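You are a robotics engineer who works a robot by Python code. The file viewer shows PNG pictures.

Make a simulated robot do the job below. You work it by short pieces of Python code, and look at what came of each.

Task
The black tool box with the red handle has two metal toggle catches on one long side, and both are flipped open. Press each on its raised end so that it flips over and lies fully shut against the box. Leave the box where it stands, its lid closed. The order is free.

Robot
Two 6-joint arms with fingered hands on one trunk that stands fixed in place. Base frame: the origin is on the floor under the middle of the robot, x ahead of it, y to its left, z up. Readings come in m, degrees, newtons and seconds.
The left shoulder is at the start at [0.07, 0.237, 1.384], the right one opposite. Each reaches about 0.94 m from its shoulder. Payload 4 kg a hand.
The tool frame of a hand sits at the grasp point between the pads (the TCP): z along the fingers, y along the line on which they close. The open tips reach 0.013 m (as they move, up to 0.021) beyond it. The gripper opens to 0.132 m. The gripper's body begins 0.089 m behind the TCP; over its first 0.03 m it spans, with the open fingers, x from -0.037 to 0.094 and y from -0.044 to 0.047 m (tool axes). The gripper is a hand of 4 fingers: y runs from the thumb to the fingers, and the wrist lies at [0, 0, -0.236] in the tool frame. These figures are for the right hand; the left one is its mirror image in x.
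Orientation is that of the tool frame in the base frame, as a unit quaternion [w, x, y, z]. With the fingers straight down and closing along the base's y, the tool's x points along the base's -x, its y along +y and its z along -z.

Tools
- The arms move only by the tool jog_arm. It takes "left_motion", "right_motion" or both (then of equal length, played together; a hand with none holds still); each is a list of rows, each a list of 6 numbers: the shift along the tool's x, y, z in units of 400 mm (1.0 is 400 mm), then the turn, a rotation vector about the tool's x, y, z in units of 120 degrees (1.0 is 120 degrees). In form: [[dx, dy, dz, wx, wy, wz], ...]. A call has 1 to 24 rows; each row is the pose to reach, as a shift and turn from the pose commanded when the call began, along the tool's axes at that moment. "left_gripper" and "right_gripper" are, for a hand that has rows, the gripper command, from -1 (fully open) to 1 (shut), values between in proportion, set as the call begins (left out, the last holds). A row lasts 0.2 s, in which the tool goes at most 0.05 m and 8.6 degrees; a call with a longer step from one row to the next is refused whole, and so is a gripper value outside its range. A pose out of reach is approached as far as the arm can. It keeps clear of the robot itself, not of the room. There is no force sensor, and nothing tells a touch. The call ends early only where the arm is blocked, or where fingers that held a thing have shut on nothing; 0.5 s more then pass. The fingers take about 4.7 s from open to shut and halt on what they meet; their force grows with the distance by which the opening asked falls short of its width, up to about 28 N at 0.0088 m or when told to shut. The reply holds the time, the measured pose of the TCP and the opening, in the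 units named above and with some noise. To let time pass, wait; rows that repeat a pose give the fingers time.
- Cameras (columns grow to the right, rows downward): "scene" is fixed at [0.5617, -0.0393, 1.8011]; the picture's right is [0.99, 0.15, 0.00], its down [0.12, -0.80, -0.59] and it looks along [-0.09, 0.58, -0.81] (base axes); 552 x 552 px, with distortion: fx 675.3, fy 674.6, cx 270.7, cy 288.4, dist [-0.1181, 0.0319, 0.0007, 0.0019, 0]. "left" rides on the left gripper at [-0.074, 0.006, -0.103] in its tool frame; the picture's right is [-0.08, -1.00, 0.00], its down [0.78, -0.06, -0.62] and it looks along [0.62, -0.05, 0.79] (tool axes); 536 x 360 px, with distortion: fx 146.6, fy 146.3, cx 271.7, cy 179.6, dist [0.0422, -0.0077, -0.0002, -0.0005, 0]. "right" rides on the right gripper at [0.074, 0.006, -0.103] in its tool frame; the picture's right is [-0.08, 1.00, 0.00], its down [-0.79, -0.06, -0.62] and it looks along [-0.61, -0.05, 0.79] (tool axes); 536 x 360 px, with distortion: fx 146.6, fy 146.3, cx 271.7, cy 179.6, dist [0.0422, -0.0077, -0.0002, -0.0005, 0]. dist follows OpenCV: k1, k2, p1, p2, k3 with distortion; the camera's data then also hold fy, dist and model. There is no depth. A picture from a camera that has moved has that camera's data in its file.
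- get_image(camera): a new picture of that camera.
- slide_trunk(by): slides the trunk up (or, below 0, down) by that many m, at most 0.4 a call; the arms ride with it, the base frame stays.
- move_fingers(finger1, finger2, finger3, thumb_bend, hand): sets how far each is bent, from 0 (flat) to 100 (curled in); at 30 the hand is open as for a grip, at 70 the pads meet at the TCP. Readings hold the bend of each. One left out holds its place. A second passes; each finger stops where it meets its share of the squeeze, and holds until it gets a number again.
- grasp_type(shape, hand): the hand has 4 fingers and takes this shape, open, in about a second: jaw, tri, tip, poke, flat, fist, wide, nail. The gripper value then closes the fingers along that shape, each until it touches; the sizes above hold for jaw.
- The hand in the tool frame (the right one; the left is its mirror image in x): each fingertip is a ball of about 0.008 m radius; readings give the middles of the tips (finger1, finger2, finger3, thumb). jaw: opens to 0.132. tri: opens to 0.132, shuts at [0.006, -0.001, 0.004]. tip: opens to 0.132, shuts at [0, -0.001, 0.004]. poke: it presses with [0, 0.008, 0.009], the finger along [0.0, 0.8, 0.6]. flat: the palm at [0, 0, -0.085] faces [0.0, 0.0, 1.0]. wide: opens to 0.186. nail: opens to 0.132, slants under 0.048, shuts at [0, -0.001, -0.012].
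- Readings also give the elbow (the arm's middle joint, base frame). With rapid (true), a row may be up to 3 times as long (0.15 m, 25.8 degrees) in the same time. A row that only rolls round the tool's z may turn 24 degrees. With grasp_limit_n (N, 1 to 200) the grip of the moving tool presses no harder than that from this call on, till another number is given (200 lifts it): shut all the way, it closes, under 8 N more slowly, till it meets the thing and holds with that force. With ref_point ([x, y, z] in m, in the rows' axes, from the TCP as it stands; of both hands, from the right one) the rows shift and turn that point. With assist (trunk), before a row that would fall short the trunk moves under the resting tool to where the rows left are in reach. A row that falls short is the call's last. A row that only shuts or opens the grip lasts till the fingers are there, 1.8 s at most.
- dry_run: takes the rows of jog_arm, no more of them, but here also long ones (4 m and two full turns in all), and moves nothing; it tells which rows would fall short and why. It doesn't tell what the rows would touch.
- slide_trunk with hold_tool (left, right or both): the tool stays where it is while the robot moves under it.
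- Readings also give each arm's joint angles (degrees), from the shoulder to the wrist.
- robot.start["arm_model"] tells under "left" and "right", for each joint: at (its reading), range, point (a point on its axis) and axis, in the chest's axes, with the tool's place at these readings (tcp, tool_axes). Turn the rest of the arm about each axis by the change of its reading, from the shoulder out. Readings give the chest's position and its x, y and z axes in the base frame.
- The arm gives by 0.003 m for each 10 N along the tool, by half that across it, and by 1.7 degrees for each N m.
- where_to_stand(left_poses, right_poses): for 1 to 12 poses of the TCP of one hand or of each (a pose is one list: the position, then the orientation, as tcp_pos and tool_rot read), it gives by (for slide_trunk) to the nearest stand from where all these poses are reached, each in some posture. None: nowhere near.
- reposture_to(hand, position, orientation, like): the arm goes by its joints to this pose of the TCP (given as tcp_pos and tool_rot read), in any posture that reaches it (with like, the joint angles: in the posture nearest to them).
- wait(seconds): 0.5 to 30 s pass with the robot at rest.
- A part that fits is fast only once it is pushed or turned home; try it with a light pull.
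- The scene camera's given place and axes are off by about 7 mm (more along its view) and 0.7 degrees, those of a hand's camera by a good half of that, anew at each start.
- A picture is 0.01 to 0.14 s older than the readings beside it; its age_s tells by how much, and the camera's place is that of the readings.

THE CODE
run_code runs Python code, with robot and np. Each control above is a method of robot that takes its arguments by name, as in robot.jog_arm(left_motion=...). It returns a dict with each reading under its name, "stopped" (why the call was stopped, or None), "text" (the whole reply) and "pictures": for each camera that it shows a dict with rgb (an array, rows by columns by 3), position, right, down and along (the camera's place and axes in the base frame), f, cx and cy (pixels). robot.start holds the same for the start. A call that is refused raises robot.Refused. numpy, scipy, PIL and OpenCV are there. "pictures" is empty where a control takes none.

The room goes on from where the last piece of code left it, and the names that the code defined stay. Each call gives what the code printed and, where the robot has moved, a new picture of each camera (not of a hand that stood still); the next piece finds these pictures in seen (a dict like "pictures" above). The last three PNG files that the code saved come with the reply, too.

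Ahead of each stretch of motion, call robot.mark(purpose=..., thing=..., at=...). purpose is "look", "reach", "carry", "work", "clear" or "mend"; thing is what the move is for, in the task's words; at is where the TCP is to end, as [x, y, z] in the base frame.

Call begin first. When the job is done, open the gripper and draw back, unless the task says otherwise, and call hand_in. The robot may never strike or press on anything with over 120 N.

Request:
begin()

```text
The code runs in /workdir/runs/start0.
t: 0.0
left_tcp_pos: [0.3645, 0.428, 0.993]
left_tool_rot: [0.0, 0.0, 1.0, -0.001]
left_opening: 0.1318
left_shape: jaw
left_bend: [30.0, 30.0, 30.0, 30.0]
left_fingertips: [[-0.0225, 0.0744, 0.0047], [0.0004, 0.0739, 0.0053], [0.0235, 0.0738, 0.0052], [-0.0004, -0.0763, 0.0041]]
left_joint angles: [-24.5, 84.7, 0.0, 124.2, 71.6, -72.8, 125.8]
left_elbow: [0.0866, 0.5931, 1.3454]
right_tcp_pos: [0.5784, -0.2375, 0.834]
right_tool_rot: [0.001, 0.0, 1.0, 0.0]
right_opening: 0.1319
right_shape: jaw
right_bend: [30.0, 30.0, 30.0, 30.0]
right_fingertips: [[0.0231, 0.0736, 0.0049], [0.0008, 0.0732, 0.0047], [-0.023, 0.0738, 0.0049], [-0.0004, -0.0749, 0.0039]]
right_joint angles: [22.4, 0.0, 0.0, 73.8, 0.0, -96.2, -90.0]
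right_elbow: [0.233, -0.2397, 1.0625]
trunk travel left (down, up): [-0.867, 0.073]
chest position: [0.0001, 0.0008, 1.3831]
chest axes: [[1.0, 0.0, -0.0003], [0.0, 1.0, -0.0001], [0.0003, 0.0001, 1.0]]
at 0 s; pictures: scene, right, left
```

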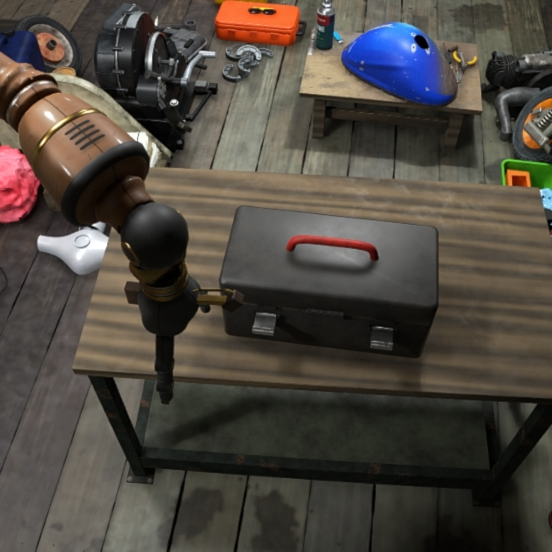

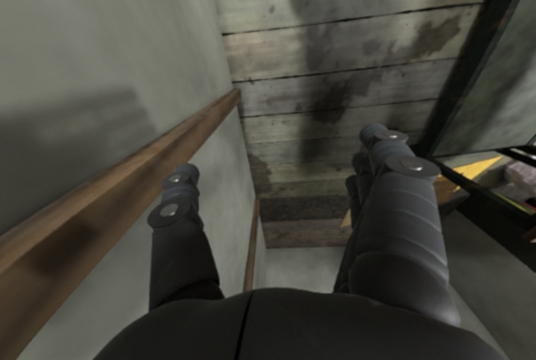

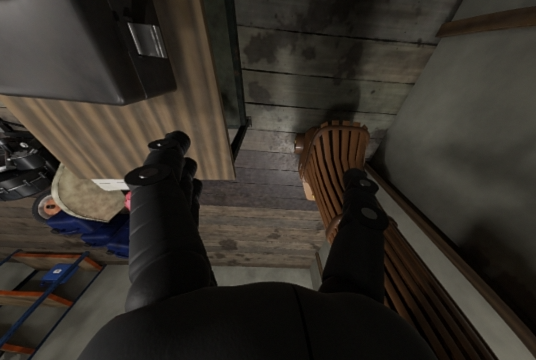

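```python
from PIL import Image
import cv2
st=robot.start
print(st.keys())
for k,p in st['pictures'].items():
    print(k,{a:b for a,b in p.items() if a!='rgb'})
print(st['arm_model'])
def save(p,name,box=None,s=4):
    im=Image.fromarray(np.asarray(p['rgb']).astype(np.uint8))
    if box: im=im.crop(box)
    im=im.resize((int(im.width*s),int(im.height*s)),Image.BICUBIC)
    im.save(name)
save(st['pictures']['scene'],'a.png',(200,180,460,400),4)
save(st['pictures']['left'],'b.png',(0,0,268,180),4)
save(st['pictures']['scene'],'c.png',(235,290,415,370),6)
```

```text
dict_keys(['stopped', 'text', 't', 'left_tcp_pos', 'left_tool_rot', 'left_opening', 'left_shape', 'left_bend', 'left_fingertips', 'left_joint angles', 'left_elbow', 'right_tcp_pos', 'right_tool_rot', 'right_opening', 'right_shape', 'right_bend', 'right_fingertips', 'right_joint angles', 'right_elbow', 'trunk travel left (down, up)', 'chest position', 'chest axes', 'pictures', 'arm_model'])
scene {'position': array([ 0.5617, -0.0393,  1.8011]), 'right': array([0.9892, 0.1467, 0.    ]), 'down': array([ 0.1188, -0.8009, -0.5868]), 'along': array([-0.0861,  0.5805, -0.8097]), 'f': 675.3, 'cx': 270.7, 'cy': 288.4, 'fy': 674.6, 'dist': array([-0.1181,  0.0319,  0.0007,  0.0019,  0.    ]), 'model': 'radial', 'age_s': 0.04}
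right {'position': array([ 0.5049, -0.2303,  0.9363]), 'right': array([ 7.77e-02,  9.97e-01, -9.00e-04]), 'down': array([ 0.7848, -0.0606,  0.6168]), 'along': array([ 0.6149, -0.0486, -0.7872]), 'f': 146.6, 'cx': 271.7, 'cy': 179.6, 'fy': 146.3, 'dist': array([ 0.0422, -0.0077, -0.0002, -0.0005,  0.    ]), 'model': 'radial', 'age_s': 0.042}
left {'position': array([0.4395, 0.4339, 1.0969]), 'right': array([ 0.0767, -0.997 ,  0.0015]), 'down': array([-0.7848, -0.0595,  0.6169]), 'along': array([-0.6149, -0.0485, -0.7871]), 'f': 146.6, 'cx': 271.7, 'cy': 179.6, 'fy': 146.3, 'dist': array([ 0.0422, -0.0077, -0.0002, -0.0005,  0.    ]), 'model': 'radial', 'age_s': 0.037}
{'left': {'at': [-24.52, 84.71, 0.0, 124.15, 71.58, -72.76, 125.8], 'range': [[-66.0, 170.0], [-23.0, 147.0], [0.0, 0.0], [2.0, 144.0], [-164.0, 164.0], [-115.0, 115.0], [-172.0, 172.0]], 'point': [[0.0696, 0.1636, 0.0003], [0.0696, 0.2366, 0.0003], [0.0655, 0.3436, -0.0087], [0.0844, 0.5935, -0.0427], [0.184, 0.5581, -0.0845], [0.3639, 0.4283, -0.1533], [0.3639, 0.4283, -0.2083]], 'axis': [[0.0, -1.0, -0.0001], [0.9099, 0.0, -0.4148], [0.0, 0.0, 0.0], [-0.413, -0.092, -0.906], [-0.7744, 0.559, 0.2963], [-0.5852, -0.8109, 0.0003], [0.0001, 0.0003, 1.0]], 'slides': [False, False, False, False, False, False, False], 'tcp': [0.3639, 0.4282, -0.3897], 'tool_axes': [[-1.0, 0.0004, 0.0001], [0.0004, 1.0, -0.0003], [-0.0001, -0.0003, -1.0]]}, 'right': {'at': [22.37, 0.0, 0.0, 73.83, 0.0, -96.2, -90.0], 'range': [[-66.0, 170.0], [-23.0, 147.0], [0.0, 0.0], [2.0, 144.0], [-164.0, 164.0], [-115.0, 115.0], [-172.0, 172.0]], 'point': [[0.0696, -0.1639, 0.0003], [0.0696, -0.2369, 0.0002], [0.1106, -0.2369, -0.0992], [0.235, -0.2368, -0.3192], [0.3471, -0.2368, -0.3385], [0.578, -0.2369, -0.3133], [0.578, -0.2369, -0.3683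]], 'axis': [[0.0, -1.0, -0.0001], [-0.9246, 0.0, -0.3809], [0.0, 0.0, 0.0], [0.0, -1.0, 0.0], [0.9941, 0.0, 0.1084], [0.0, -1.0, 0.0], [0.0003, 0.0, -1.0]], 'slides': [False, False, False, False, False, False, False], 'tcp': [0.5781, -0.2369, -0.5496], 'tool_axes': [[-1.0, 0.0, -0.0003], [0.0, 1.0, 0.0], [0.0003, 0.0, -1.0]]}}
at 0 s; pictures: a.png, b.png, c.png
```

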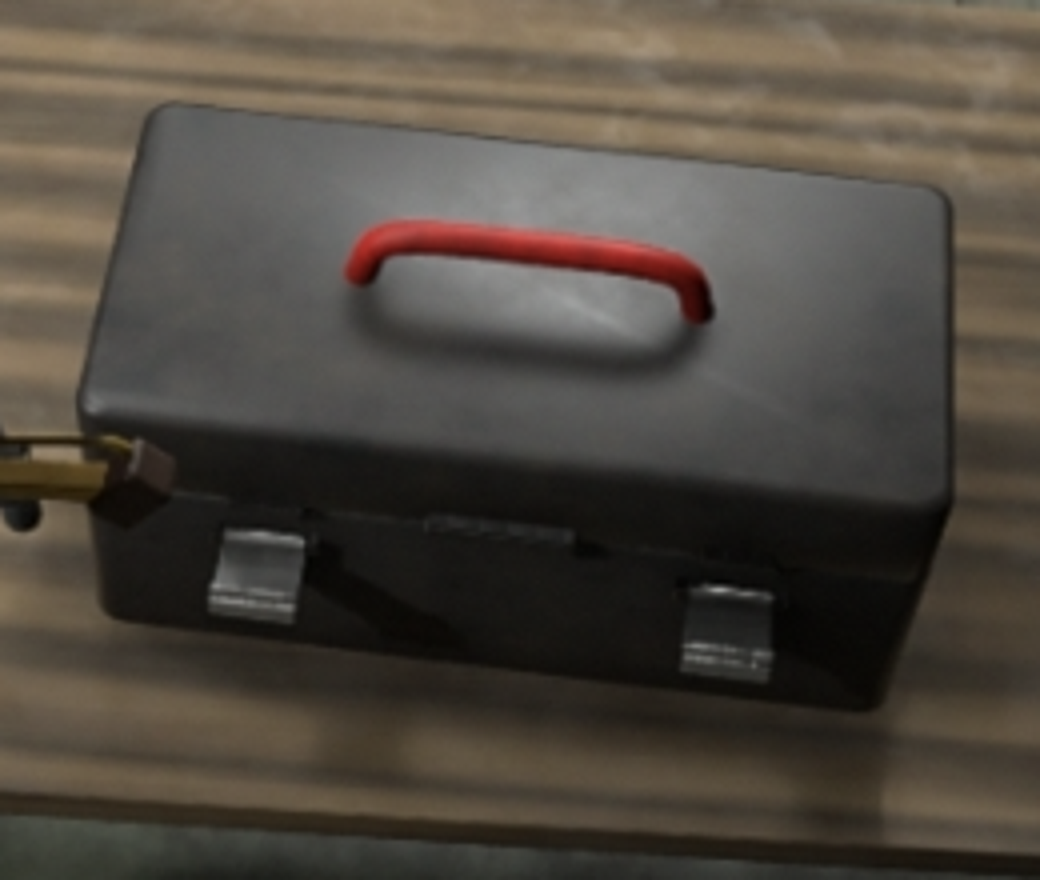

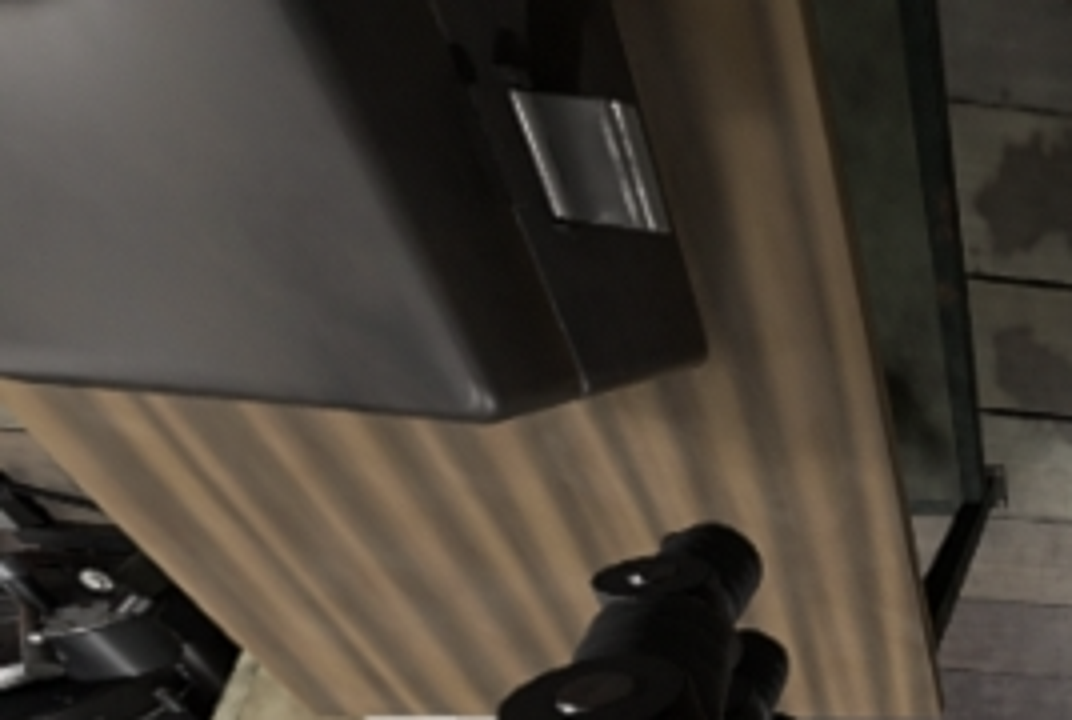

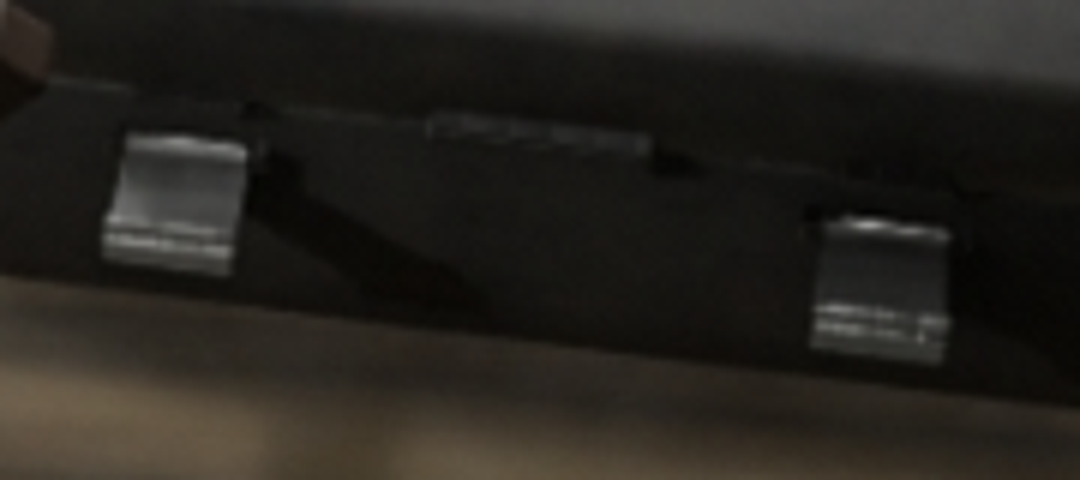

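```python
def avg(cam,n=8):
    ps=[robot.get_image(camera=cam)['pictures'][cam] for i in range(n)]
    p=dict(ps[-1]); p['rgb']=np.mean([np.asarray(q['rgb'],float) for q in ps],0)
    for k in ['position','right','down','along']:
        p[k]=np.mean([q[k] for q in ps],0)
    return p
def save(p,name,box=None,s=4,g=1.0,grid=0,pts=None):
    a=np.asarray(p['rgb'],float)
    if box is None: box=(0,0,a.shape[1],a.shape[0])
    a=a[box[1]:box[3],box[0]:box[2]]
    a=cv2.resize(a,None,fx=s,fy=s,interpolation=cv2.INTER_CUBIC)
    a=np.ascontiguousarray((255*(np.clip(a,0,255)/255)**g).astype(np.uint8))
    if grid:
        for x in range((box[0]//grid+1)*grid,box[2],grid):
            X=int((x-box[0]+.5)*s); cv2.line(a,(X,0),(X,8),(255,255,0),1); cv2.putText(a,str(x),(X-12,22),0,0.4,(255,255,0),1)
        for y in range((box[1]//grid+1)*grid,box[3],grid):
            Y=int((y-box[1]+.5)*s); cv2.line(a,(0,Y),(8,Y),(255,255,0),1); cv2.putText(a,str(y),(10,Y+4),0,0.4,(255,255,0),1)
    if pts is not None:
        for u in pts:
            cv2.circle(a,(int((u[0]-box[0]+.5)*s),int((u[1]-box[1]+.5)*s)),3,(0,255,0),1)
    Image.fromarray(a).save(name)
S0=avg('scene');L0=avg('left')
save(S0,'a.png',(215,285,315,355),10,0.5,10)
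save(S0,'c.png',(345,295,445,365),10,0.5,10)
save(L0,'b.png',(90,0,200,115),9,0.5,10)
```

```text
at 0 s; pictures: a.png, c.png, b.png
```

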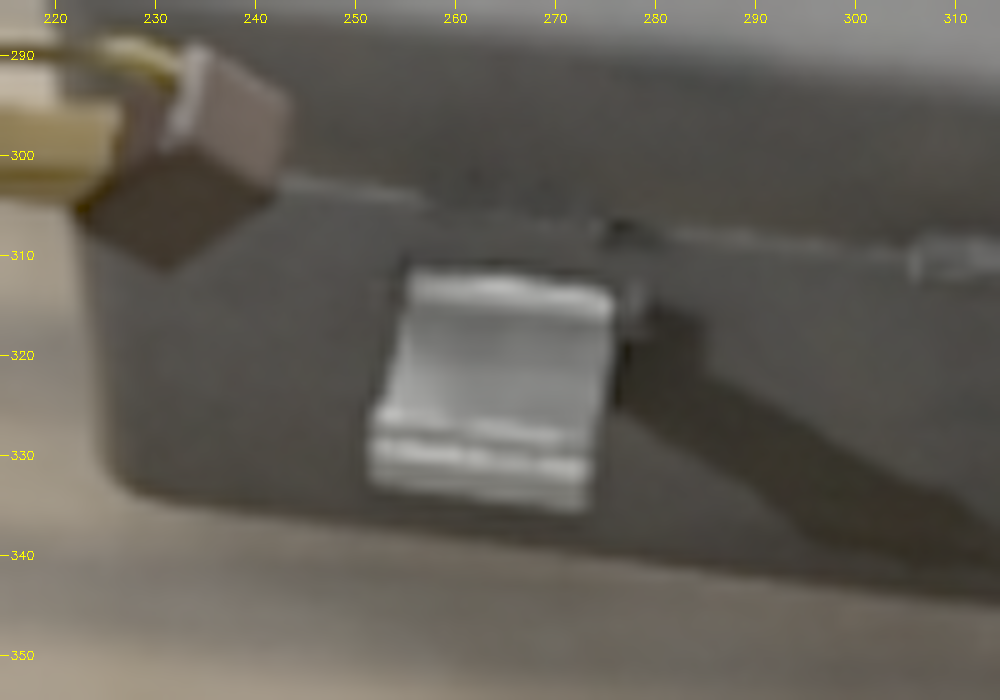

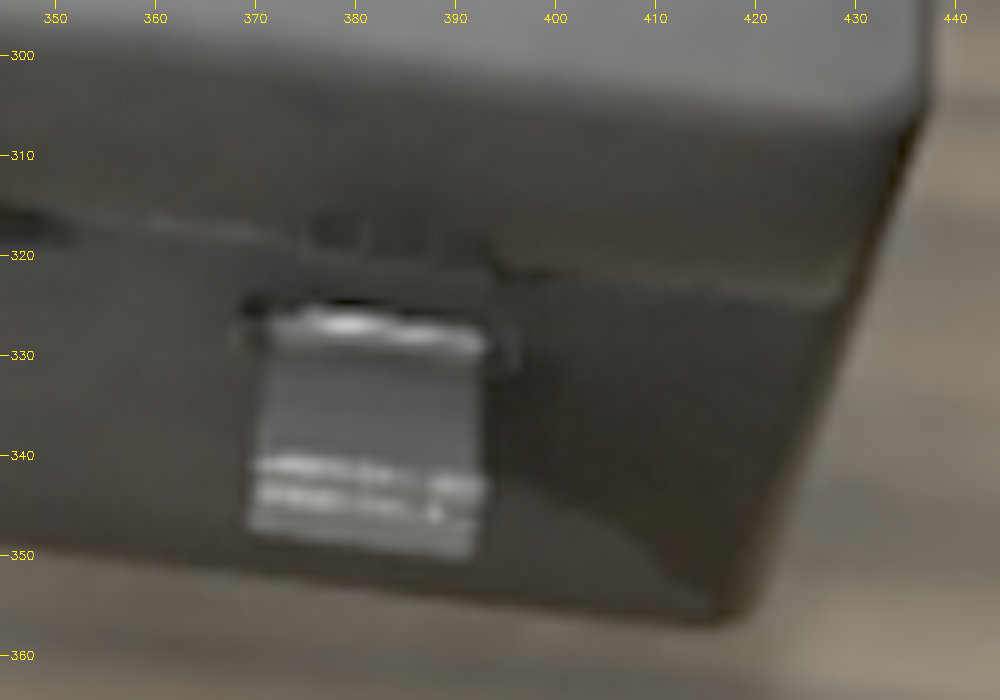

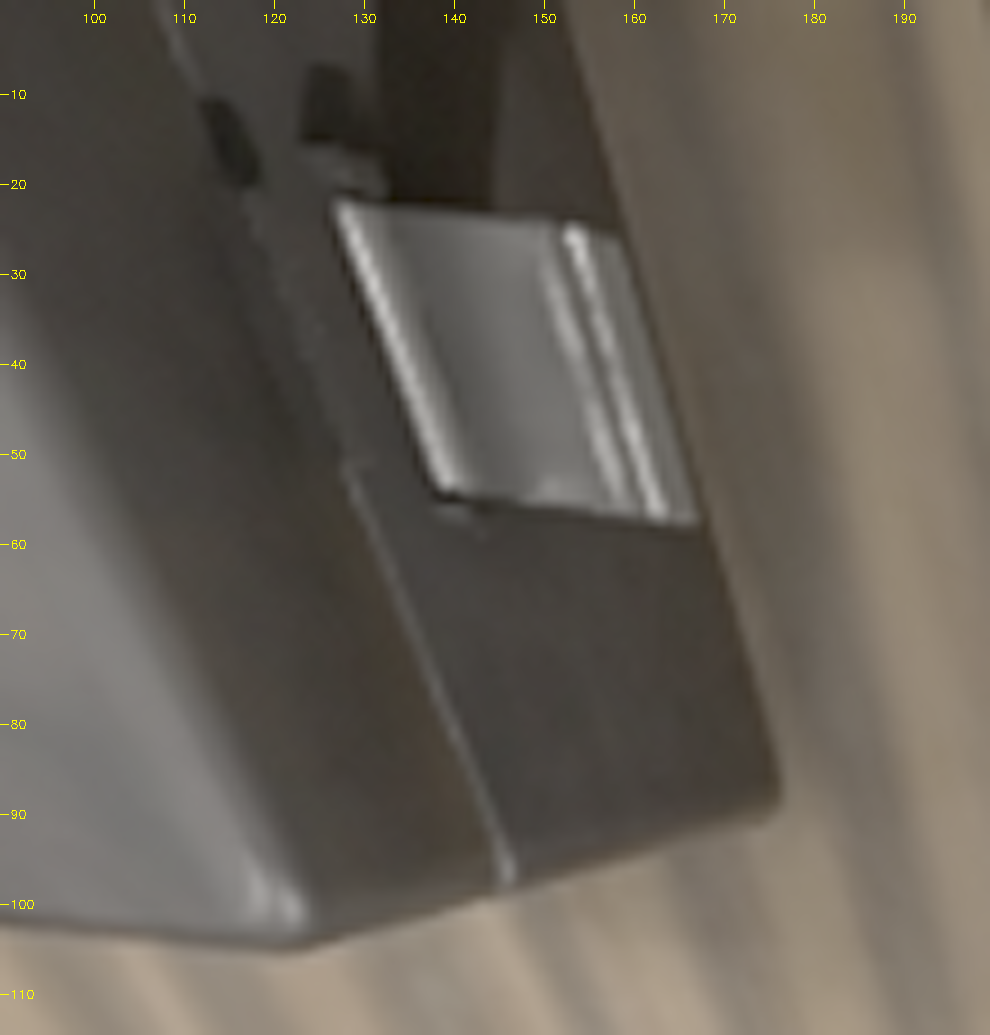

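```python
def KD(p): return np.array([[p['f'],0,p['cx']],[0,p['fy'],p['cy']],[0,0,1.]]),np.array(p['dist'],float)
def RC(p):
    M=np.array([p['right'],p['down'],p['along']],float).T
    U,_,V=np.linalg.svd(M); return U@V
def ray(p,u):
    K,D=KD(p)
    x=cv2.undistortPointsIter(np.array([[u]],float),K,D,None,None,(3,100,1e-9))[0,0]
    d=RC(p)@np.array([x[0],x[1],1]); return np.array(p['position'],float),d/np.linalg.norm(d)
def proj(p,X):
    K,D=KD(p); X=np.atleast_2d(X); Y=(X-p['position'])@RC(p)
    return cv2.projectPoints(Y,np.zeros(3),np.zeros(3),K,D)[0][:,0]
def tri(*obs):
    A=np.zeros((3,3));b=np.zeros(3);rs=[ray(p,u) for p,u in obs]
    for o,d in rs:
        M=np.eye(3)-np.outer(d,d);A+=M;b+=M@o
    X=np.linalg.solve(A,b)
    return X,[float(np.linalg.norm(np.cross(X-o,d))) for o,d in rs]
def onz(p,u,z):
    o,d=ray(p,u); return o+d*(z-o[2])/d[2]
np.set_printoptions(precision=4,suppress=True)
for n,a,b in [('hinge -x',(255.5,312.5),(139.5,54)),('hinge +x',(275.7,314.5),(127.5,22)),('tip -x',(251.5,333),(167.3,57.7)),('tip +x',(273.3,335.7),(158.5,26)),('ridge -x',(251.7,329),(162.5,57)),('ridge +x',(273.5,331.5),(153,24.3)),('box bottom',(227,333),(176,89)),('lid corner',(223,281.5),(121,100)),('table corner',(73,369),(235,180))]:
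    print(n,*tri((S0,a),(L0,b)))
```

```text
hinge -x [0.4299 0.6578 0.7526] [0.003910986498130469, 0.003910986498130627]
hinge +x [0.4677 0.6609 0.7487] [0.0034513297048965924, 0.0034513297048962]
tip -x [0.426  0.6399 0.7045] [0.003100086668273792, 0.003100086668273712]
tip +x [0.4689 0.6302 0.7208] [0.0028926983174475587, 0.002892698317447458]
ridge -x [0.4267 0.6398 0.7199] [0.003414494458358907, 0.0034144944583587213]
ridge +x [0.469  0.6304 0.7355] [0.0029301984124524027, 0.002930198412452427]
box bottom [0.3468 0.7383 0.5274] [0.0012315354347654211, 0.0012315354347655252]
lid corner [0.38   0.6339 0.8663] [0.0012972532879866727, 0.0012972532879867687]
table corner [0.0782 0.5443 0.6445] [0.005711178386904841, 0.005711178386905029]
at 0 s; pictures: none, as the robot has not moved
```

```python
from scipy.spatial.transform import Rotation as Rot
def Rq(q): return Rot.from_quat([q[1],q[2],q[3],q[0]]).as_matrix()
def qR(R):
    q=Rot.from_matrix(R).as_quat(); return [q[3],q[0],q[1],q[2]]
P=np.array(st['left_tcp_pos']);R=Rq(st['left_tool_rot'])
tips=P+np.array(st['left_fingertips'])@R.T
uv=proj(S0,np.vstack([tips,L0['position']]));print(uv)
save(S0,'a.png',(110,260,260,420),6,0.6,10,uv)
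save(S0,'b.png',(205,190,455,370),4,0.6,10)
save(L0,'c.png',(0,0,400,220),3,0.6,20,proj(L0,tips))
```

```text
[[206.9884 303.7193]
 [191.7039 302.3402]
 [176.3946 300.4593]
 [168.5001 392.5797]
 [230.1107 303.9521]]
at 0 s; pictures: a.png, b.png, c.png
```

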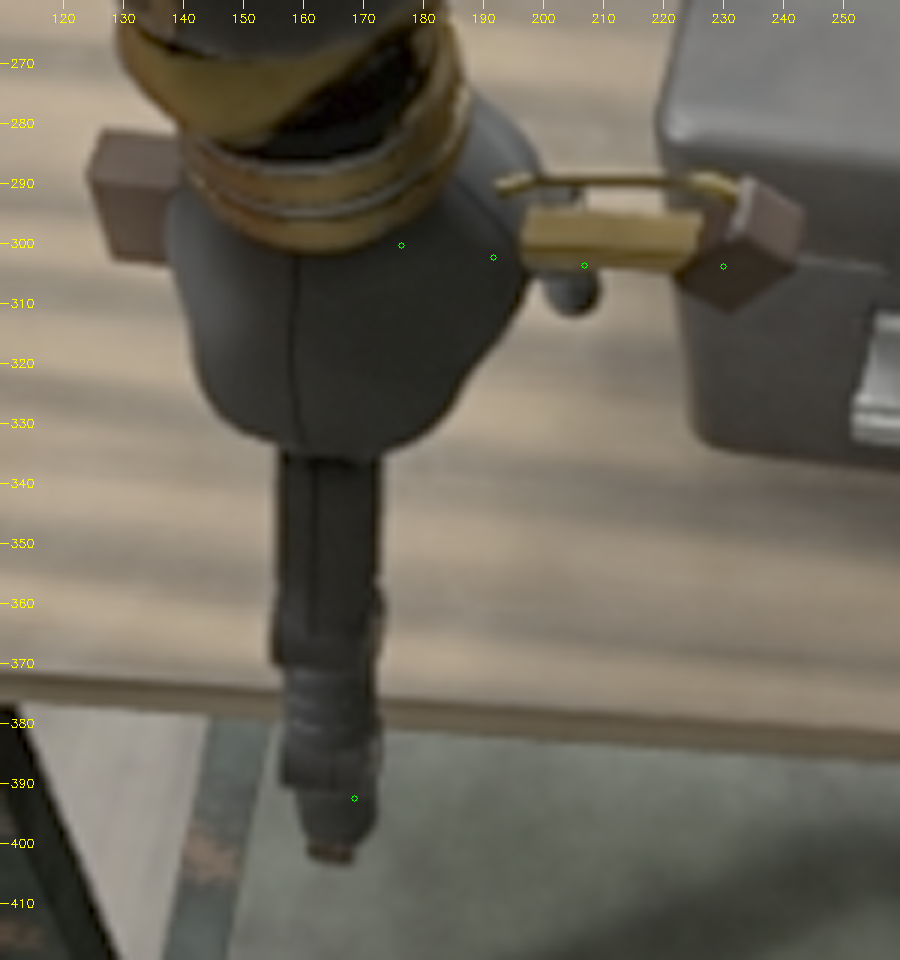

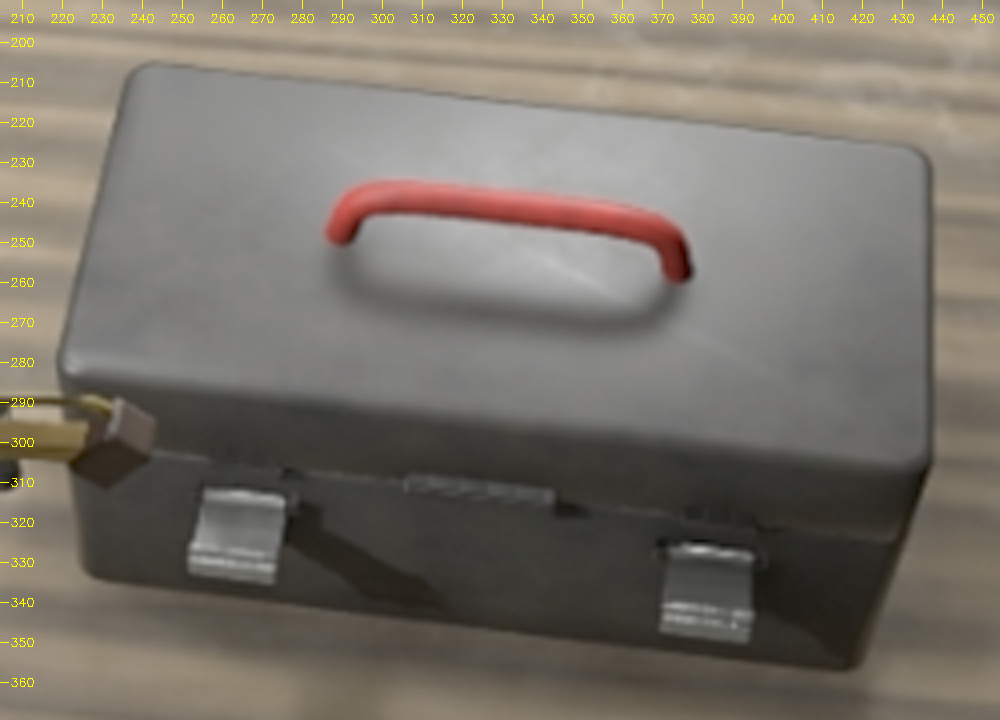

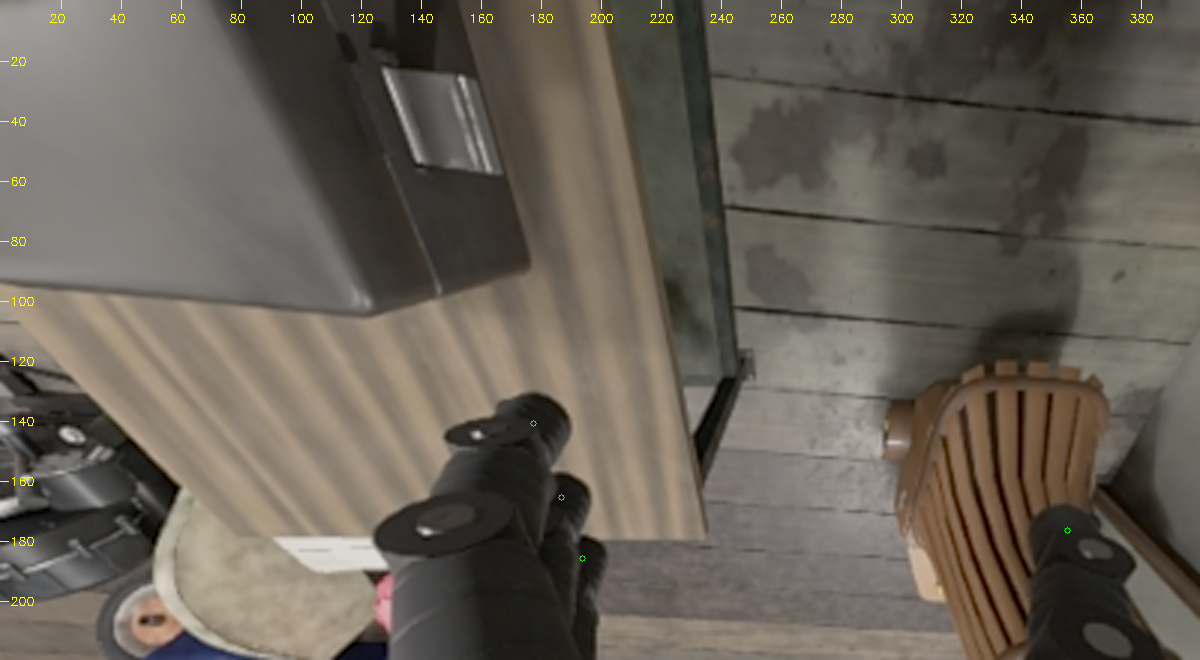

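```python
from scipy.optimize import least_squares
def adj(p,e):
    q=dict(p);M=RC(p);M2=M@Rot.from_rotvec(e[3:]).as_matrix()
    q['position']=np.array(p['position'])+M@e[:3];q['right'],q['down'],q['along']=M2.T;return q
names=['x0','y0','yaw','zt','zs','hv','hz','tv','tz','rv','rz','half','w','tx','ty','fx','fy']
x0=np.array([.55,.6,0.05,.75,.85,-.008,.84,-.04,.82,-.04,.83,.1,.036,.14,.48,0.1,.6])
def W(m,u,v,z):
    c,s=np.cos(m['yaw']),np.sin(m['yaw']);return np.array([m['x0']+c*u-s*v,m['y0']+s*u+c*v,z])
def lineres(p,uv,A,B):
    o,d=ray(p,uv);n=np.cross(A-o,B-o);n/=np.linalg.norm(n);return [float(n@d)*p['f']]
def base_res(m,S,L):
    r=[]
    def pt(p,X,uv,s=0.7): r.extend((proj(p,X)[0]-uv)/s)
    h,w=m['half'],m['w']/2
    for (v,z),obs in [((m['hv'],m['hz']),[((255.5,312.7),(139.5,53.5)),((275.7,314.8),(127.7,22)),((371.8,326.5),None),((393,328.8),None)]),
                      ((m['tv'],m['tz']),[((251.5,333),(167.3,57.7)),((273.3,335.7),(158.5,26)),((369.3,347.7),None),((391.7,350.3),None)]),
                      ((m['rv'],m['rz']),[((251.7,329),(162.5,57)),((273.5,331.5),(153,24.3)),((370,343.6),None),((392.5,346.2),None)])]:
        for u,(a,b) in zip([-h-w,-h+w,h-w,h+w],obs):
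            X=W(m,u,v,z);pt(S,X,a)
            if b: pt(L,X,b)
    for z,sa,la in [(m['zs'],[(245,303),(290,308.7),(360,316.5),(420,324)],[(108,3),(130,55),(143,88)]),(m['zt'],[(240,335.3),(300,342.8),(350,349.3),(410,357)],[(153,2),(170,65),(175,82)])]:
        A,B=W(m,-.2,0,z),W(m,.2,0,z)
        for a in sa: r.extend(lineres(S,a,A,B))
        for a in la: r.extend(lineres(L,a,A,B))
    X=np.array([m['tx'],m['ty'],m['zt']]);pt(S,X,(73,369),1.5);pt(L,X,(234.5,179.5),1.5)
    X=np.array([m['fx'],m['fy'],0.003]);pt(S,X,(126,482),2);pt(L,X,(251,126),2)
    pt(S,tips[3],(165.5,395),1.5);pt(S,tips[0],(204.5,307),1.5)
    return r
def res(x):
    m=dict(zip(names,x));e=x[len(names):]
    r=base_res(m,adj(S0,e[:6]),adj(L0,e[6:]))
    r.extend(e/np.array([.005,.005,.008,.008,.008,.008,.003,.003,.003,.005,.005,.005]))
    return np.array(r)
sol=least_squares(res,np.r_[x0,np.zeros(12)],x_scale=0.01)
sd=np.sqrt(np.diag(np.linalg.inv(sol.jac.T@sol.jac)))
for n,v,s in zip(names,sol.x,sd):print(n,round(v,4),round(s,4))
print(sol.x[len(names):],sol.cost);print(np.round(sol.fun,1))
m=dict(zip(names,sol.x))
```

```text
x0 0.5616 0.0025
y0 0.6682 0.0092
yaw -0.0029 0.0074
zt 0.6496 0.0146
zs 0.767 0.0127
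hv 0.005 0.0112
hz 0.7329 0.0115
tv -0.0403 0.0104
tz 0.7289 0.0111
rv -0.0371 0.0106
rz 0.7385 0.0111
half 0.1108 0.0014
w 0.0404 0.001
tx 0.0854 0.008
ty 0.545 0.0073
fx 0.0739 0.0071
fy 0.5493 0.007
[ 0.0018  0.0002  0.0001  0.0041  0.002   0.0034  0.0005 -0.001  -0.0004
  0.0018  0.0019 -0.0001] 3.972221364240295
[-0.2 -0.7  0.5  0.7  0.9 -0.1  0.2 -0.6 -0.5 -0.3 -0.2  0.1  0.1  0.2
 -0.  -0.4 -0.6  0.1 -0.4 -0.1  0.6  0.1 -0.3  0.2  0.1 -0.   0.1  0.
 -0.5  0.2 -0.4  0.4  0.6  0.  -0.2  0.1  0.   0.3 -0.3 -0.  -0.3  0.3
  0.1 -0.2 -0.3  0.   0.4  0.3 -0.1 -0.1 -0.1 -0.3  0.5 -0.4  0.1 -0.1
  0.3  0.1  0.4  0.4 -0.  -0.3  0.4  0.   0.   0.5  0.2  0.4  0.2 -0.3
 -0.1  0.4  0.4 -0. ]
at 0 s; pictures: none, as the robot has not moved
```

```python
robot.mark(purpose="reach",thing="near toggle catch of the tool box",at=[0.451,0.62,0.80])
r=robot.grasp_type(shape="poke",hand="left");print(r['text'])
S1=avg('scene',4);L1=avg('left',4)
save(S1,'a.png',(110,240,260,420),5,0.55,10)
save(L1,'b.png',None,2,0.55,20)
```

```text
t: 1.6
left_tcp_pos: [0.3645, 0.428, 0.9931]
left_tool_rot: [0.0, 0.0, 1.0, -0.001]
left_opening: 0.0003
left_shape: poke
left_bend: [81.0, 77.0, 81.0, 88.0]
left_fingertips: [[-0.0234, 0.0086, -0.0322], [-0.0002, 0.0131, -0.0283], [0.0231, 0.0086, -0.0306], [0.0003, 0.0015, 0.0028]]
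left_joint angles: [-24.5, 84.7, 0.0, 124.2, 71.6, -72.8, 125.8]
left_elbow: [0.0866, 0.5931, 1.3454]
right_tcp_pos: [0.5784, -0.2375, 0.834]
right_tool_rot: [0.001, 0.0, 1.0, 0.0]
right_opening: 0.1319
right_shape: jaw
right_bend: [30.0, 30.0, 30.0, 30.0]
right_fingertips: [[0.0231, 0.0736, 0.0049], [0.0008, 0.0732, 0.0047], [-0.023, 0.0738, 0.0049], [-0.0004, -0.0749, 0.0039]]
right_joint angles: [22.4, 0.0, 0.0, 73.8, 0.0, -96.2, -90.0]
right_elbow: [0.233, -0.2397, 1.0625]
trunk travel left (down, up): [-0.867, 0.073]
chest position: [0.0001, 0.0008, 1.3831]
chest axes: [[1.0, 0.0, -0.0003], [0.0, 1.0, -0.0001], [0.0003, 0.0001, 1.0]]
at 2 s; pictures: scene, left, a.png, b.png
```

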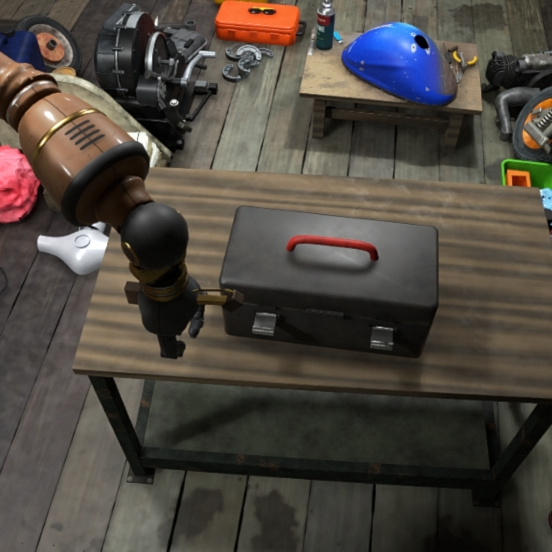

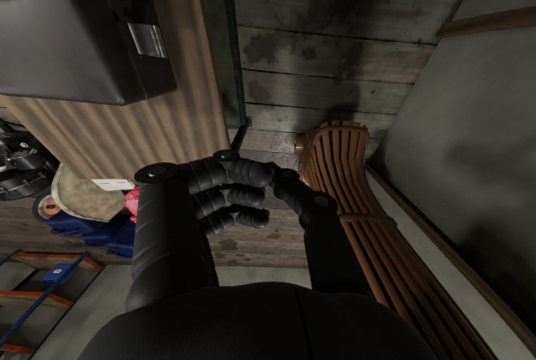

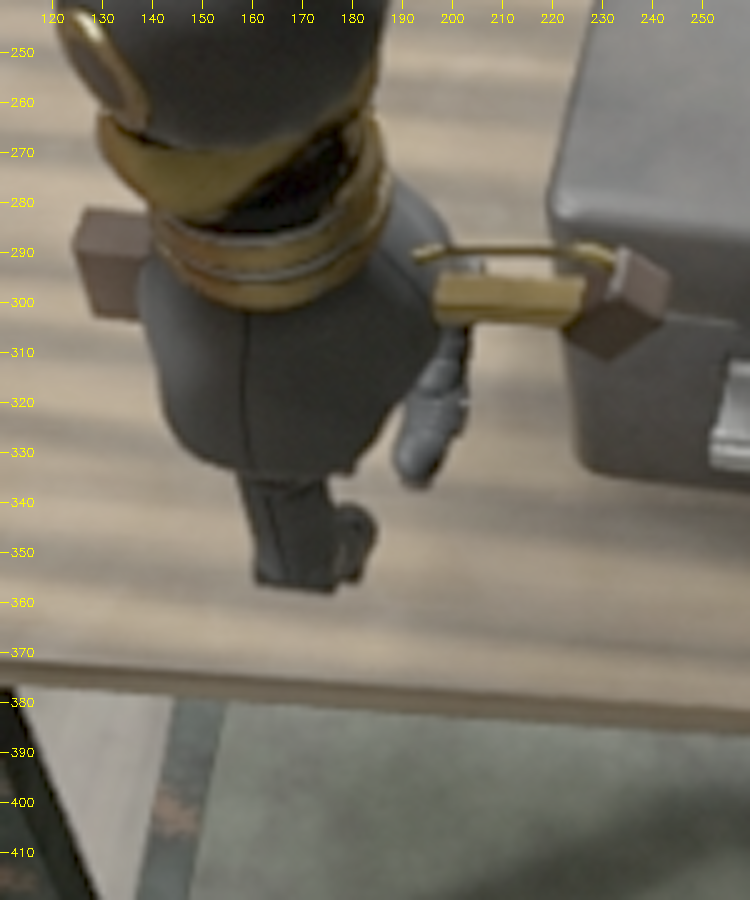

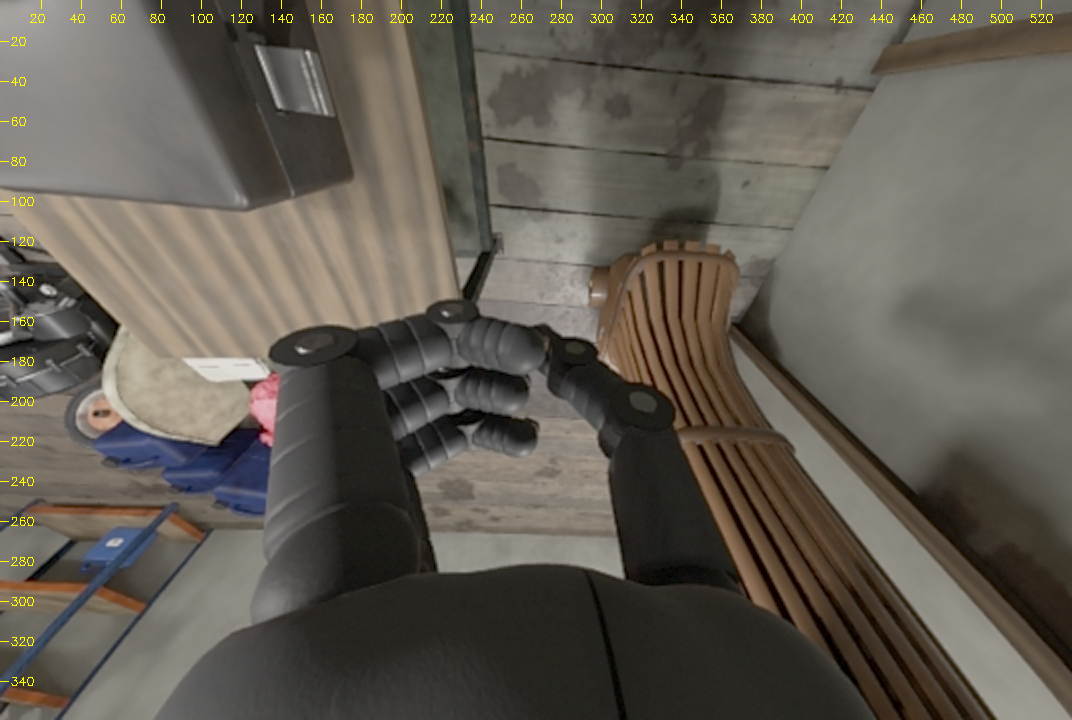

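```python
P=np.array(r['left_tcp_pos']);R=Rq(r['left_tool_rot'])
def toolpt(p,u,x):
    o,d=ray(p,u);o=R.T@(o-P);d=R.T@d;return o+d*(x-o[0])/d[0]
for n,u,x in [('thumb dip',(287,174),-.008),('dip edge',(298,176),-.008),('thumb pip',(321,200),-.009),('pip edge',(337,204),-.009),('f1 dip',(225,155),-.031),('edge',(238,155),-.031),('f1 pip',(156,171),-.032),('edge',(134,173),-.032),('nail',(268,162),0)]:
    print(n,toolpt(L1,u,x))
def Rpress(a,yaw=0):
    a=np.radians(a);x=np.array([0,-np.cos(a),-np.sin(a)]);z=np.array([0,np.sin(a),-np.cos(a)])
    return Rot.from_euler('z',yaw,degrees=True).as_matrix()@np.array([x,np.cross(z,x),z]).T
for a in [45,55,65]:
    q=qR(Rpress(a))
    poses=[[x,y,z]+q for x in (.451,.672) for y,z in ((.58,.82),(.63,.76),(.65,.69))]
    print(a,robot.where_to_stand(left_poses=[list(map(float,p)) for p in poses])['text'])
print(onz(st['pictures']['right'],(237,90),0),onz(st['pictures']['right'],(255,195),0))
```

```text
thumb dip [-0.008  -0.0116 -0.0097]
dip edge [-0.008  -0.0201 -0.0115]
thumb pip [-0.009  -0.0311 -0.0376]
pip edge [-0.009  -0.0405 -0.0403]
f1 dip [-0.031   0.0299 -0.0268]
edge [-0.031   0.0225 -0.0257]
f1 pip [-0.032   0.0553 -0.0477]
edge [-0.032   0.0628 -0.0501]
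nail [0.     0.0036 0.0197]
45 by: -0.4
55 by: -0.5
65 by: -0.5
[ 0.6052 -0.4275  0.    ] [ 1.3976 -0.4487  0.    ]
at 2 s; pictures: scene
```

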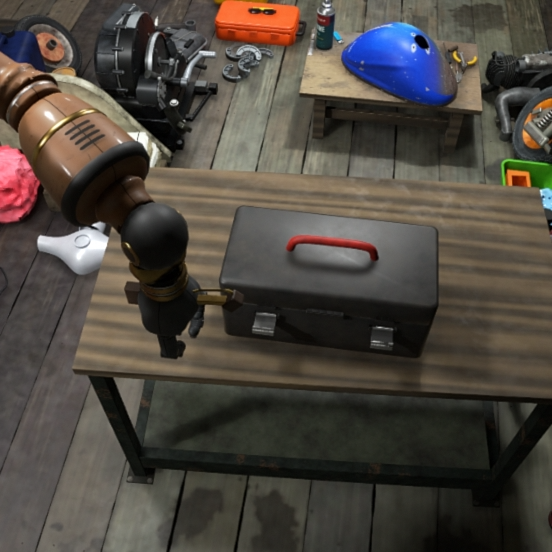

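```python
AM=st['arm_model']['left']
def fk(q,cz):
    Rr=np.eye(3);t=np.zeros(3);pts=[]
    for i in range(7):
        p=np.array(AM['point'][i]);a=np.array(AM['axis'][i]);pts.append(Rr@p+t)
        if np.linalg.norm(a)<.5: continue
        Ri=Rot.from_rotvec(a/np.linalg.norm(a)*np.radians(q[i]-AM['at'][i])).as_matrix()
        t=Rr@(p-Ri@p)+t;Rr=Rr@Ri
    c=np.array([0,0,cz])
    return Rr@np.array(AM['tcp'])+t+c,Rr@np.array(AM['tool_axes']).T,np.array(pts)+c
def ik(Pd,Rd,cz,q0):
    def f(x):
        p,Rr,_=fk(np.insert(x,2,0),cz);return np.r_[p-Pd,0.3*Rot.from_matrix(Rd.T@Rr).as_rotvec()]
    s=least_squares(f,np.delete(np.array(q0,float),2));return np.insert(s.x,2,0),np.linalg.norm(s.fun)
def interp(P0,R0,P1,R1,n):
    w=Rot.from_matrix(R0.T@R1).as_rotvec()
    return [(P0+(np.array(P1)-P0)*t,R0@Rot.from_rotvec(w*t).as_matrix()) for t in np.linspace(0,1,n+1)[1:]]
np.set_printoptions(precision=3,suppress=True,linewidth=160)
for by in (-.3,-.38):
  q=np.array(r['left_joint angles'])
  for b in np.linspace(0,by,5)[1:]:
    q,e=ik(P,R,1.383+b,q);print('hold',round(b,2),q.round(0),round(e,4),fk(q,1.383+b)[2][3])
  qs=q
  for a,yaw in [(50,0),(55,-10)]:
    q=qs;Pc,Rc=P,R;print(by,a,yaw)
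    for T in [(.451,.56,.84),(.451,.63,.76),(.451,.65,.69),(.672,.60,.78),(.672,.65,.69)]:
        for k,(p_,R_) in enumerate(interp(Pc,Rc,T,Rpress(a,yaw),6)):
            q,e=ik(p_,R_,1.383+by,q)
            if k==5 or (T[1]==.56 and k%2): print('  ',p_,q.round(0),round(e,4),fk(q,1.383+by)[2][3])
        Pc,Rc=p_,R_
```

```text
hold -0.08 [-15.  90.   0. 127.  81. -80. 127.] 0.0178 [0.1   0.595 1.3  ]
hold -0.15 [ -1.  90.   0. 128.  90. -92. 128.] 0.0245 [0.101 0.595 1.233]
hold -0.22 [  13.   90.    0.  127.   98. -103.  128.] 0.0191 [0.1   0.595 1.166]
hold -0.3 [  26.   90.    0.  124.  106. -112.  127.] 0.0015 [0.098 0.595 1.097]
-0.3 50 0
   [0.393 0.472 0.942] [  16.   90.    0.  130.   82. -106.  155.] 0.0145 [0.1   0.595 1.092]
   [0.422 0.516 0.891] [  10.   70.    0.  131.   44. -121.  172.] 0.0 [0.122 0.573 0.967]
   [0.451 0.56  0.84 ] [  14.   38.    0.  117.  -15. -125.  162.] 0.0 [0.167 0.46  0.818]
   [0.451 0.63  0.76 ] [   4.   47.    0.  107.   -3. -109.  176.] 0.0 [0.119 0.498 0.841]
   [0.451 0.65  0.69 ] [  2.  43.   0.  98.  -8. -99. 178.] 0.0 [0.109 0.479 0.82 ]
   [0.672 0.6   0.78 ] [ 47.  18.   0.  56. -36. -91. 162.] 0.0 [0.341 0.35  0.876]
   [0.672 0.65  0.69 ] [ 51.  21.   0.  33. -37. -74. 172.] 0.0 [0.351 0.362 0.897]
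-0.3 55 -10
   [0.393 0.472 0.942] [  16.   90.    0.  131.   81. -105.  153.] 0.0216 [0.1   0.595 1.092]
   [0.422 0.516 0.891] [  -1.   90.    0.  134.   53. -102.  182.] 0.0057 [0.101 0.595 1.082]
   [0.451 0.56  0.84 ] [   6.   42.    0.  123.  -13. -118.  162.] 0.0 [0.13  0.478 0.824]
   [0.451 0.63  0.76 ] [  -4.   51.    0.  112.   -4. -101.  176.] 0.0 [0.085 0.516 0.857]
   [0.451 0.65  0.69 ] [ -6.  45.   0. 103. -10. -91. 177.] 0.0 [0.076 0.49  0.828]
   [0.672 0.6   0.78 ] [ 39.  19.   0.  67. -36. -86. 156.] 0.0 [0.308 0.356 0.841]
   [0.672 0.65  0.69 ] [ 40.  22.   0.  49. -36. -71. 165.] 0.0 [0.308 0.368 0.849]
hold -0.1 [-11.  90.   0. 127.  84. -84. 127.] 0.0207 [0.1   0.595 1.282]
hold -0.19 [  7.  90.   0. 127.  94. -98. 128.] 0.0231 [0.101 0.595 1.197]
hold -0.29 [  24.   90.    0.  125.  104. -110.  127.] 0.0059 [0.098 0.595 1.111]
hold -0.38 [  57.   57.    0.  117.  105. -152.  145.] 0.0 [0.253 0.536 0.923]
-0.38 50 0
   [0.393 0.472 0.942] [  39.   73.    0.  126.   80. -133.  150.] 0.0 [0.161 0.579 0.94 ]
   [0.422 0.516 0.891] [  28.   63.    0.  129.   42. -137.  161.] 0.0 [0.174 0.556 0.874]
   [0.451 0.56  0.84 ] [  24.   41.    0.  119.  -16. -134.  153.] 0.0 [0.208 0.471 0.768]
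   [0.451 0.63  0.76 ] [  10.   54.    0.  111.    4. -118.  174.] 0.0 [0.136 0.527 0.801]
   [0.451 0.65  0.69 ] [   4.   51.    0.  105.    1. -108.  177.] 0.0 [0.117 0.515 0.781]
   [0.672 0.6   0.78 ] [ 52.  19.   0.  62. -37. -98. 155.] 0.0 [0.354 0.356 0.819]
   [0.672 0.65  0.69 ] [ 50.  22.   0.  48. -34. -85. 163.] 0.0 [0.344 0.373 0.814]
-0.38 55 -10
   [0.393 0.472 0.942] [  30.   90.    0.  128.   89. -114.  148.] 0.0006 [0.096 0.595 1.019]
   [0.422 0.516 0.891] [  14.   90.    0.  133.   61. -110.  175.] 0.0001 [0.1   0.595 1.011]
   [0.451 0.56  0.84 ] [  16.   47.    0.  126.   -9. -127.  156.] 0.0 [0.169 0.497 0.776]
   [0.451 0.63  0.76 ] [  -0.   63.    0.  118.    8. -109.  179.] 0.0 [0.1   0.555 0.838]
   [0.451 0.65  0.69 ] [  -5.   57.    0.  111.    1. -100.  179.] 0.0 [0.084 0.536 0.804]
   [0.672 0.6   0.78 ] [ 44.  21.   0.  73. -35. -93. 148.] 0.0 [0.325 0.363 0.784]
   [0.672 0.65  0.69 ] [ 41.  24.   0.  61. -32. -81. 156.] 0.0 [0.308 0.381 0.776]
at 2 s; pictures: none, as the robot has not moved
```

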